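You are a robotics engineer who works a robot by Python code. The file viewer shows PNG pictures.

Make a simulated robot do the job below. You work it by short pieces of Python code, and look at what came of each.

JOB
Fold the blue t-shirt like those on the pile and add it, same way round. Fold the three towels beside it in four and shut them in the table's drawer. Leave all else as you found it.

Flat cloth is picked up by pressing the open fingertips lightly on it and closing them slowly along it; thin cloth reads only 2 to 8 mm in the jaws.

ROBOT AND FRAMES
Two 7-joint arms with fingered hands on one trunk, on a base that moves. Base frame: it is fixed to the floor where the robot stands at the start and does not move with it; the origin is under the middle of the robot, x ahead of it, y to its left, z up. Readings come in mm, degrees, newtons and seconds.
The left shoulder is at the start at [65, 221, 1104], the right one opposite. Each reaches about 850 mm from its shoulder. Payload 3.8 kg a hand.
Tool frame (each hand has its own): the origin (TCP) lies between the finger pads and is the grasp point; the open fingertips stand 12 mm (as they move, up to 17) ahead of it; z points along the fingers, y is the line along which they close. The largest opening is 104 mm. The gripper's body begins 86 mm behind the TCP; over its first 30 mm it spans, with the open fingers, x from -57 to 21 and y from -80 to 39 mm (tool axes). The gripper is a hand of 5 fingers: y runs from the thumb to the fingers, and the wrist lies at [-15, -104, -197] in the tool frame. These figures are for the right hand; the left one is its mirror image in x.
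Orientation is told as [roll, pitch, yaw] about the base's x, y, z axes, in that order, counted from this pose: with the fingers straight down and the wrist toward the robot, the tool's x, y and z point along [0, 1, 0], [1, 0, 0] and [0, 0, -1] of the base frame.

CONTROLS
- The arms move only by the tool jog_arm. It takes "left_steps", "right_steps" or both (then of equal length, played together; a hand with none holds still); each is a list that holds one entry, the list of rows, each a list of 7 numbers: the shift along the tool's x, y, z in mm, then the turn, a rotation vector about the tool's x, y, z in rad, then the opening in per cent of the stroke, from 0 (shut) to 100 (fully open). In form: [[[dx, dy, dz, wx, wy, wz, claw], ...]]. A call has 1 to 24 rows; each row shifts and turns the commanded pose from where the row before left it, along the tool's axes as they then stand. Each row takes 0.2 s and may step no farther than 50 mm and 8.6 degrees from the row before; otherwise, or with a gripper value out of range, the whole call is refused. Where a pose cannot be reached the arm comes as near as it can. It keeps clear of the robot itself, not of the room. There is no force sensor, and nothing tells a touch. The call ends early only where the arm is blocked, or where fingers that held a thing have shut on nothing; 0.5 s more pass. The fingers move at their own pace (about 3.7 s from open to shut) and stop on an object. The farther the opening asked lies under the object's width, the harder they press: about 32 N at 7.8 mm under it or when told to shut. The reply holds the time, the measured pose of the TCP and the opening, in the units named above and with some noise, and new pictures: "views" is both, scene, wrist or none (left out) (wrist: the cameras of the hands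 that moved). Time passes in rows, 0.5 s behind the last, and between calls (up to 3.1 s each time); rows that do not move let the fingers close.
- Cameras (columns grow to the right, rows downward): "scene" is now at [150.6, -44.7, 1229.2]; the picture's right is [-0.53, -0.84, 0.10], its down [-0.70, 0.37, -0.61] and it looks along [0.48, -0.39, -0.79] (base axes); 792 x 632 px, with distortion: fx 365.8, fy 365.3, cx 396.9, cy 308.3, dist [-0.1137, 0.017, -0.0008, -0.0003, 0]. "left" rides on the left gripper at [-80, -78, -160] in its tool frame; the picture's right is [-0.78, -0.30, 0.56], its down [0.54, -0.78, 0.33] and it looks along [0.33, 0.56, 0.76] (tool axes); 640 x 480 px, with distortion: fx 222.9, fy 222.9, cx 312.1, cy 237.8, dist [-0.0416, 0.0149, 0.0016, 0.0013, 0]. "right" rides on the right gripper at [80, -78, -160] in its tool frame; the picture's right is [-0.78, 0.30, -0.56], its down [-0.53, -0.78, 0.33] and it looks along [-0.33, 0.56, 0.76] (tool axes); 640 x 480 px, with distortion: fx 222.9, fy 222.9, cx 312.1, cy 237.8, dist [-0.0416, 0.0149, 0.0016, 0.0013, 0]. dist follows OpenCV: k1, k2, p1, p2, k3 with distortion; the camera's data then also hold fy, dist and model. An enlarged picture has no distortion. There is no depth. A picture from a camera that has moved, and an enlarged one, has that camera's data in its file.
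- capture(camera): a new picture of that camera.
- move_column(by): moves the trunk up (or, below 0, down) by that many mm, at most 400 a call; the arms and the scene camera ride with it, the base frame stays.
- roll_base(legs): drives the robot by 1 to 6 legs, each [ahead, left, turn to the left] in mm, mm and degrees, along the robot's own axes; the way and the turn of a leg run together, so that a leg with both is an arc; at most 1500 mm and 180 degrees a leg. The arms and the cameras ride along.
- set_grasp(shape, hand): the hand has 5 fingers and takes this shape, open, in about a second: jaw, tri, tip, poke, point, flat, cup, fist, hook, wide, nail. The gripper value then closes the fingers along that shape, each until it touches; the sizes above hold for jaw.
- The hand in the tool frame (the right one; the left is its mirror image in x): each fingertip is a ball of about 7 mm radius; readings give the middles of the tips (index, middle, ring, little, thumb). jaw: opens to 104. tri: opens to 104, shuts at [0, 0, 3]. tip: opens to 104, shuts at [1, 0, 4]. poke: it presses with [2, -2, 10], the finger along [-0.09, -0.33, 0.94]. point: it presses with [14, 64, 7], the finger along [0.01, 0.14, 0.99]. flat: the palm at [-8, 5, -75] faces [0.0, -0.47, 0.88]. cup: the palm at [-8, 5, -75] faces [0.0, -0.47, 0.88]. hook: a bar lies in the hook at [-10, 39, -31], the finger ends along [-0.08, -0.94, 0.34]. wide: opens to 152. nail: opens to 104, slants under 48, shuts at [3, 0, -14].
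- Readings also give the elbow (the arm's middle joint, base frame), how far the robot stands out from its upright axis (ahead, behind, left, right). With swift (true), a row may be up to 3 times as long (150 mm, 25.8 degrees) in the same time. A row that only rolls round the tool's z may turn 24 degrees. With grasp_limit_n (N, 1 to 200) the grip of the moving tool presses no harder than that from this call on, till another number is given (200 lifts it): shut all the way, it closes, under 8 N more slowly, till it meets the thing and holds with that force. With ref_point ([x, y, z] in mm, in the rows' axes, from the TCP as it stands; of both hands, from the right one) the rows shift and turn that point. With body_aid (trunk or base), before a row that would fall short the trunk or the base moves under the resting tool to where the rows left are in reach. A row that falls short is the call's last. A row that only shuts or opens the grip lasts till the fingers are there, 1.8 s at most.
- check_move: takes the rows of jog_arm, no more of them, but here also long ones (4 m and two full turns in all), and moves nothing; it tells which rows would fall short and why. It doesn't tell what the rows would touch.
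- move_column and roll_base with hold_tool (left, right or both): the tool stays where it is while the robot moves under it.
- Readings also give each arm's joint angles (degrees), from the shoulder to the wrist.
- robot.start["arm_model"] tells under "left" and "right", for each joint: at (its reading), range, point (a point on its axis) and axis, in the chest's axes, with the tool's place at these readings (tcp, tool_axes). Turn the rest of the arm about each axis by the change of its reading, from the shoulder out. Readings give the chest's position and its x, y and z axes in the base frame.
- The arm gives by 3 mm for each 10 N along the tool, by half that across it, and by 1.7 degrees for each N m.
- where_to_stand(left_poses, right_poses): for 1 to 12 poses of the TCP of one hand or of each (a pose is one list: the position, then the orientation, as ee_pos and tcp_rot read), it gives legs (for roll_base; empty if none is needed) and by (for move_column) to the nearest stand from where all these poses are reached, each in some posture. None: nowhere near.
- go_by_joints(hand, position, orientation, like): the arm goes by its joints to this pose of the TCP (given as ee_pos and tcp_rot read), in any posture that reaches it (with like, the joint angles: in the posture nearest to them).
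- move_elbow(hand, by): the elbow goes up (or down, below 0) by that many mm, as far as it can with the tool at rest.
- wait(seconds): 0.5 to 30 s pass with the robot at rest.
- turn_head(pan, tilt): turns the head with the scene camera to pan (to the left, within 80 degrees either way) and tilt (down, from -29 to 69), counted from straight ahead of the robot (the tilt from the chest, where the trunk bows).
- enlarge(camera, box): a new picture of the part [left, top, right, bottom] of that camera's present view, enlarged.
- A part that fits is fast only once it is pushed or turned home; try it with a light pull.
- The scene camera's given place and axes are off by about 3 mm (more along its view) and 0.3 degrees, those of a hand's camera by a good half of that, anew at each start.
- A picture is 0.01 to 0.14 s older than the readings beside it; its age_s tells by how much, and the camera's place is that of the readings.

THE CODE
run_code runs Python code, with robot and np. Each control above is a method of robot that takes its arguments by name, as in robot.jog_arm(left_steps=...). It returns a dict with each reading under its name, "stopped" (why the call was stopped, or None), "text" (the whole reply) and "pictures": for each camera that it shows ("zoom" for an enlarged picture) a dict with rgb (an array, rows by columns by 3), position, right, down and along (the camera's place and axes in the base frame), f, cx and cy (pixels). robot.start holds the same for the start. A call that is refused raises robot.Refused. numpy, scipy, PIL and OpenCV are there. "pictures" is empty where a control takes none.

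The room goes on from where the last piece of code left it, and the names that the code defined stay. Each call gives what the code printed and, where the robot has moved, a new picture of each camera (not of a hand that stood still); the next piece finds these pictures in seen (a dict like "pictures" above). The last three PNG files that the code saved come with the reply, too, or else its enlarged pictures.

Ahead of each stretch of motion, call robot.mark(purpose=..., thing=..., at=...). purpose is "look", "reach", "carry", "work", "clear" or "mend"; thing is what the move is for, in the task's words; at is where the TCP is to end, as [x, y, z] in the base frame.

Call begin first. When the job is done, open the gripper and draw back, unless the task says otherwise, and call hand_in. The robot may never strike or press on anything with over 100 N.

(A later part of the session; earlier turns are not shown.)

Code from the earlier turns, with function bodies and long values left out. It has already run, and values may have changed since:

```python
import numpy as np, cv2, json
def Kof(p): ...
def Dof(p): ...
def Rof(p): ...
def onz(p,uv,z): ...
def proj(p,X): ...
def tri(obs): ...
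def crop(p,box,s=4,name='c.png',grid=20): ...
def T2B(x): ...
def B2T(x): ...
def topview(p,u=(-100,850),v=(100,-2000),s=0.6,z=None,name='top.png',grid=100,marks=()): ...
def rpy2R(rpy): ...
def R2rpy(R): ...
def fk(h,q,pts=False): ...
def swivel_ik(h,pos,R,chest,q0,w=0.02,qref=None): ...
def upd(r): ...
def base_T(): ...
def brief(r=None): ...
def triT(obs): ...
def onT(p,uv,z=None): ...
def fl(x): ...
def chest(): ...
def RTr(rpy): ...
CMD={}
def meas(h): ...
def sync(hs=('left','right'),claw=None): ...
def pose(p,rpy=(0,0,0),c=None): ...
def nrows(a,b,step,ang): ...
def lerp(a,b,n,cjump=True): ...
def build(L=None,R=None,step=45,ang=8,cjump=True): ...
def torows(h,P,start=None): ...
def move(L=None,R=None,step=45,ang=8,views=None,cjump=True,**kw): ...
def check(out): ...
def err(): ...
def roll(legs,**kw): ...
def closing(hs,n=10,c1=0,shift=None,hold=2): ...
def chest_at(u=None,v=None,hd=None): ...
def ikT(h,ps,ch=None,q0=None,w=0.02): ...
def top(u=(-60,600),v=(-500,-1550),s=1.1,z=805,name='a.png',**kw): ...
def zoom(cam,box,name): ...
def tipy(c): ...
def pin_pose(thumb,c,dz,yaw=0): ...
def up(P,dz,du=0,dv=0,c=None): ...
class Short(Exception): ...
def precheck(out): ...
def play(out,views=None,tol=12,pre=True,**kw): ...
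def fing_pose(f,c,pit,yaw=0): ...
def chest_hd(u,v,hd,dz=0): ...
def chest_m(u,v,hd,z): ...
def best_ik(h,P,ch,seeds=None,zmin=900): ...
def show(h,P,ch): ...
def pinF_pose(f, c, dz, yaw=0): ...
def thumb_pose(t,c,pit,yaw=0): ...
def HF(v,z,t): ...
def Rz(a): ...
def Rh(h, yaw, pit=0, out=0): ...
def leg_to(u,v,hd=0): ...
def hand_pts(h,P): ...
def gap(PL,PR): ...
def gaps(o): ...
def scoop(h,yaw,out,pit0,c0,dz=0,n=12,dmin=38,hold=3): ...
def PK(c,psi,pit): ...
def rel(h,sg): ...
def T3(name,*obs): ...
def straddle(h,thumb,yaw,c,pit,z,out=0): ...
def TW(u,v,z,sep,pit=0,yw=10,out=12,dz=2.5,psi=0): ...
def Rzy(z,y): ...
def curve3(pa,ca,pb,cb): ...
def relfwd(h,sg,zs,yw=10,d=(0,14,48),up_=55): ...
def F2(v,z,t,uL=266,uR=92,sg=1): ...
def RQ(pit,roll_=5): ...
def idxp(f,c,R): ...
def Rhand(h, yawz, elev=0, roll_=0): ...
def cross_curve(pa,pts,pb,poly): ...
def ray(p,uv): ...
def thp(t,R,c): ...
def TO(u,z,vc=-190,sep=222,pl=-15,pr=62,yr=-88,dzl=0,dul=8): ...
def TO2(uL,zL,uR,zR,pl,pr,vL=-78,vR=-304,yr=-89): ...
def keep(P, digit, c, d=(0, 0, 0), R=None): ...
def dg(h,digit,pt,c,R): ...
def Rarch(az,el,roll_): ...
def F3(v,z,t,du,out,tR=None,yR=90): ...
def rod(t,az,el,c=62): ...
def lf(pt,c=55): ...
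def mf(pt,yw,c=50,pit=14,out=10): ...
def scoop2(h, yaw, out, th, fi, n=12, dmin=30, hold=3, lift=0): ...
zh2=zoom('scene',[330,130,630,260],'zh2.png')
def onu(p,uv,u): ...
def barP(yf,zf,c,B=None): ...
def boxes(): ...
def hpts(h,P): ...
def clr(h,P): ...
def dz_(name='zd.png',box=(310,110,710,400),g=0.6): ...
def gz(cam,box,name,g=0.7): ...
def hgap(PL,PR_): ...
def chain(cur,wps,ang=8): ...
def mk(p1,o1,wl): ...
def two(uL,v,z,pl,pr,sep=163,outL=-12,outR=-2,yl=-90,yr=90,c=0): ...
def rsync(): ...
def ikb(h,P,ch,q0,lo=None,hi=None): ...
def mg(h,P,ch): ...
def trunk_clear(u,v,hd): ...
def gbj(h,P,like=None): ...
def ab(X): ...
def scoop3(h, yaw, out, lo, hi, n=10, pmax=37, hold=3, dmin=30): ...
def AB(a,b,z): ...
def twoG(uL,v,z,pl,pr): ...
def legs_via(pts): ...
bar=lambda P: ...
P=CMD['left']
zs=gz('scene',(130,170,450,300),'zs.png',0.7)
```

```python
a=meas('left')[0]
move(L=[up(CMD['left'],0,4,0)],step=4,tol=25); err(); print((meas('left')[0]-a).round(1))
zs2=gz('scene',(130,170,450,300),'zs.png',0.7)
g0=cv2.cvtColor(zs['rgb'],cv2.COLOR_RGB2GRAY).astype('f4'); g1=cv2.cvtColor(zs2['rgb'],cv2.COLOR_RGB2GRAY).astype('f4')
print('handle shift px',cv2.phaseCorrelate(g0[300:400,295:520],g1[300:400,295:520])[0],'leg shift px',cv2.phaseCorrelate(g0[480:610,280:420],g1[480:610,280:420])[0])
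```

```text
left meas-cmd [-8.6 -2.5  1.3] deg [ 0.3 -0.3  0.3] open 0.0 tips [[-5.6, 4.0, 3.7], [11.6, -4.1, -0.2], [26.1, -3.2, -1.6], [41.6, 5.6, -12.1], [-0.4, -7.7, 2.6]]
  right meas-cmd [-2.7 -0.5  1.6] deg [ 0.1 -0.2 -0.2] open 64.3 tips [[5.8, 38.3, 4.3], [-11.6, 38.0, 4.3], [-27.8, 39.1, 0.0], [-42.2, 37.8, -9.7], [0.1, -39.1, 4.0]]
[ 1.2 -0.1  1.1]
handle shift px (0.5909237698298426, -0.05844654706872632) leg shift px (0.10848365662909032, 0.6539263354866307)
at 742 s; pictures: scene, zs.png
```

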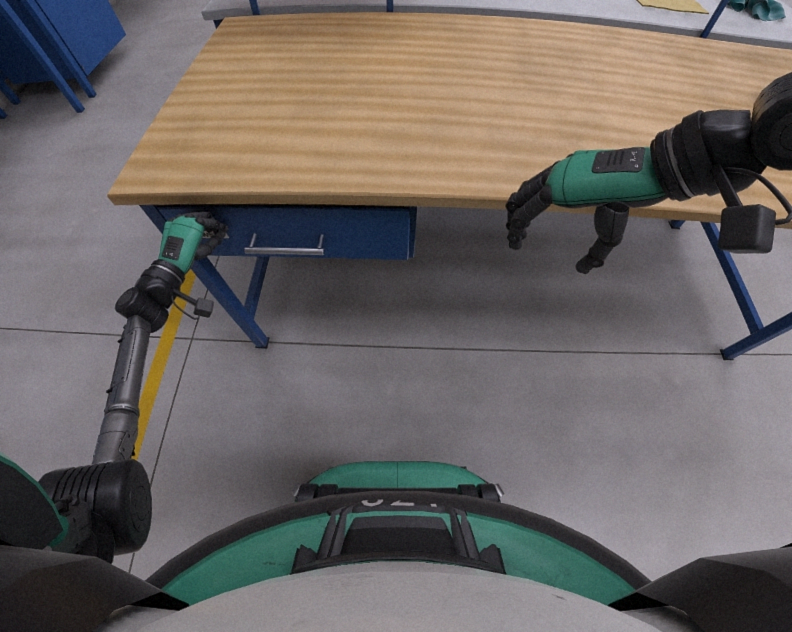

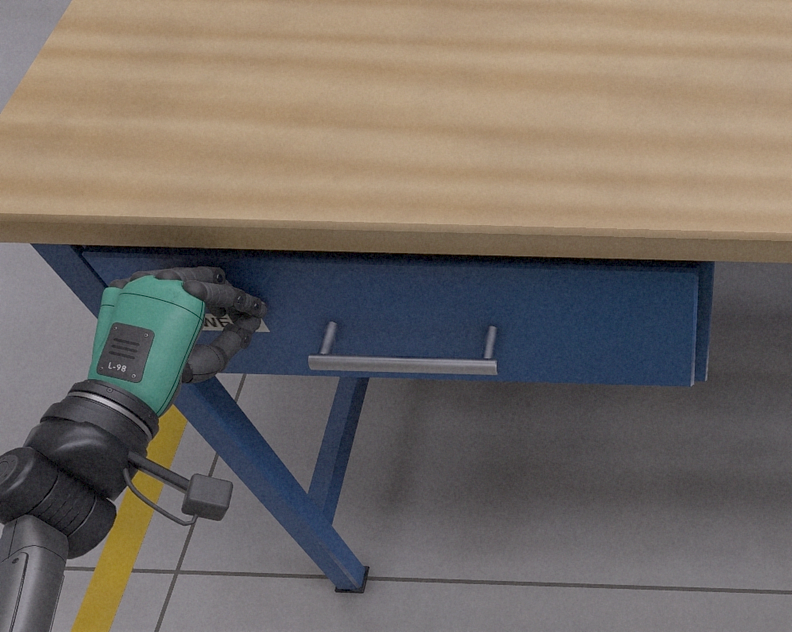

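```python
P=CMD['left']
L1=(P[0]+[-45,0,3],P[1],0); L2=pose([-190,-230,790],Rh('left',-18,-38,0),100)
robot.mark(purpose='clear',thing='drawer',at=fl(T2B(L2[0])))
o=build(L=[L1,L2],step=[22,30]); o['left']+=[o['left'][-1]]
play(o); brief()
zs3=gz('scene',(130,170,450,300),'zs.png',0.7)
g1=cv2.cvtColor(zs3['rgb'],cv2.COLOR_RGB2GRAY).astype('f4')
print('handle shift px',cv2.phaseCorrelate(g0[300:400,295:520],g1[300:400,295:520])[0],'leg shift px',cv2.phaseCorrelate(g0[480:610,280:420],g1[480:610,280:420])[0])
robot.mark(purpose='look',thing='blue t-shirt',at=fl(T2B(L2[0])))
r=upd(robot.turn_head(pan=-40,tilt=30)); pic=r['pictures']['scene']
uv=proj(pic,T2B([200,-1618,850]))[0]; print(uv)
zp=gz('scene',(int(uv[0])-90,max(0,int(uv[1])-70),int(uv[0])+90,int(uv[1])+70),'zp.png',0.7)
```

```text
t 744.5 stopped None base(T) [-607.8 -564.8    2.2] chest z 1134.6
  left T [-190.2 -232.1  790.4] rpyT [  0.2 -38.2 -18. ] open 102.3 q [-38.  43.  20. 121. 116. -12. -75.] elb [-697. -140.  966.]
  right T [-215.8 -720.5  930.8] rpyT [ 0.  -0.1 64.8] open 64.3 q [ 65.  81. -55. 134.  96. -58. -14.] elb [ -467. -1066.  1104.]
handle shift px (-0.3775171560051689, -0.8254633034744003) leg shift px (-0.27116915740684533, 0.2894166522404902)
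[500.2 213. ]
at 746 s; pictures: scene, left, zs.png, zp.png
```

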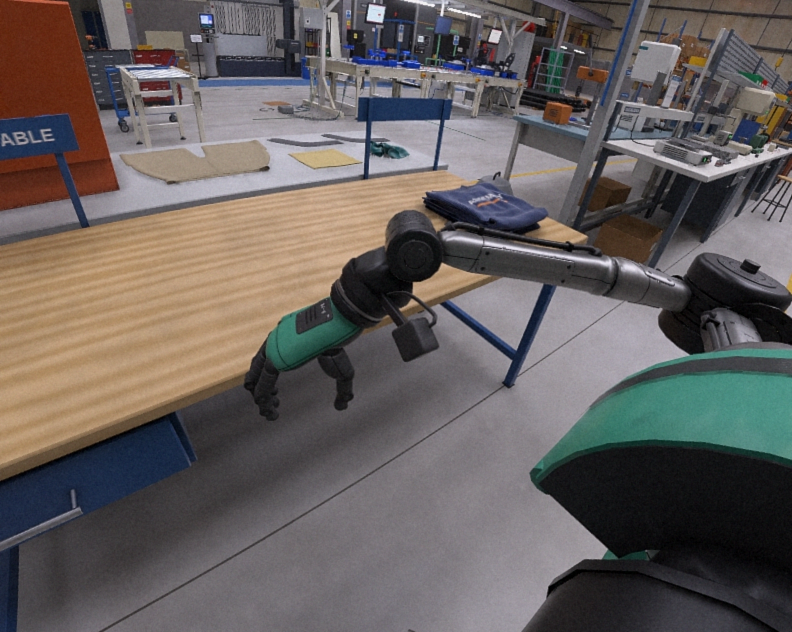

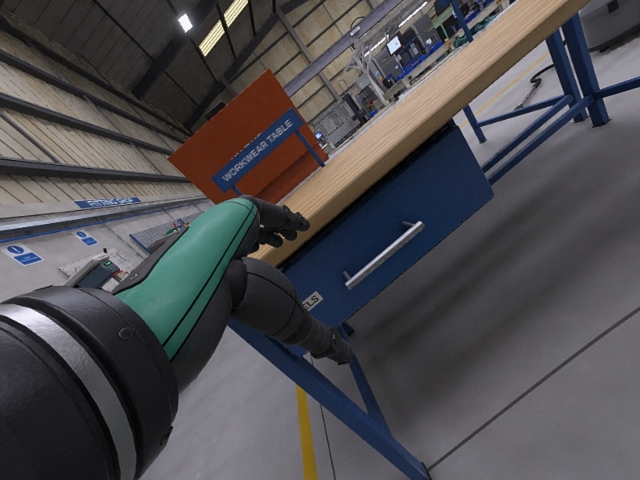

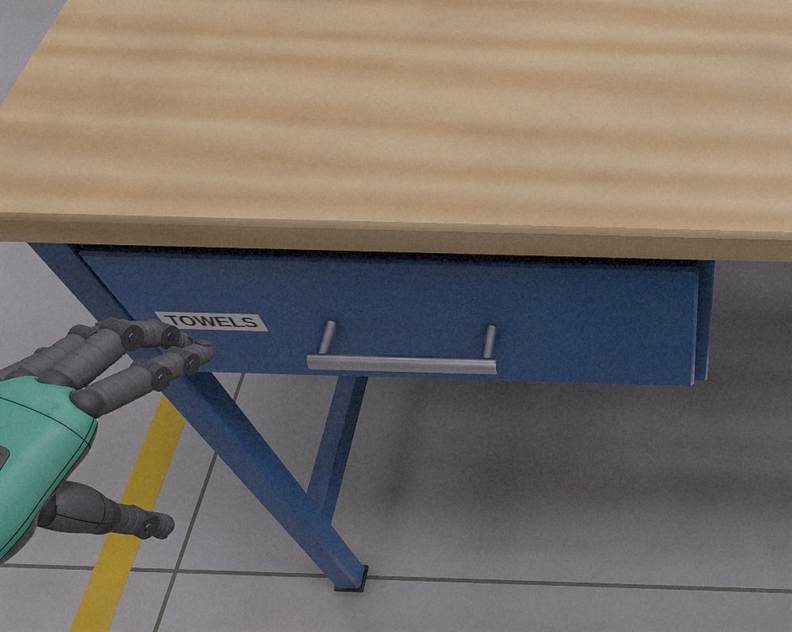

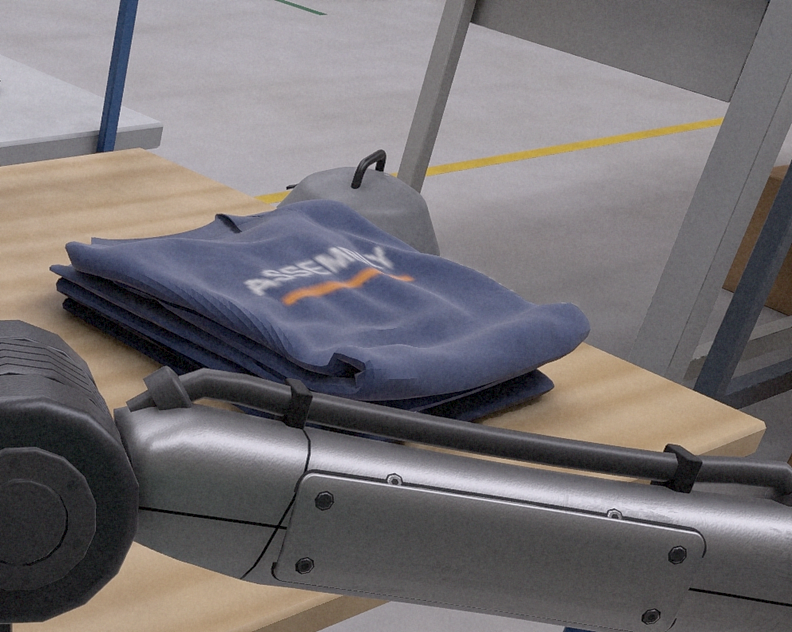

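Request:
hand_in()

```text
Handed in.
```

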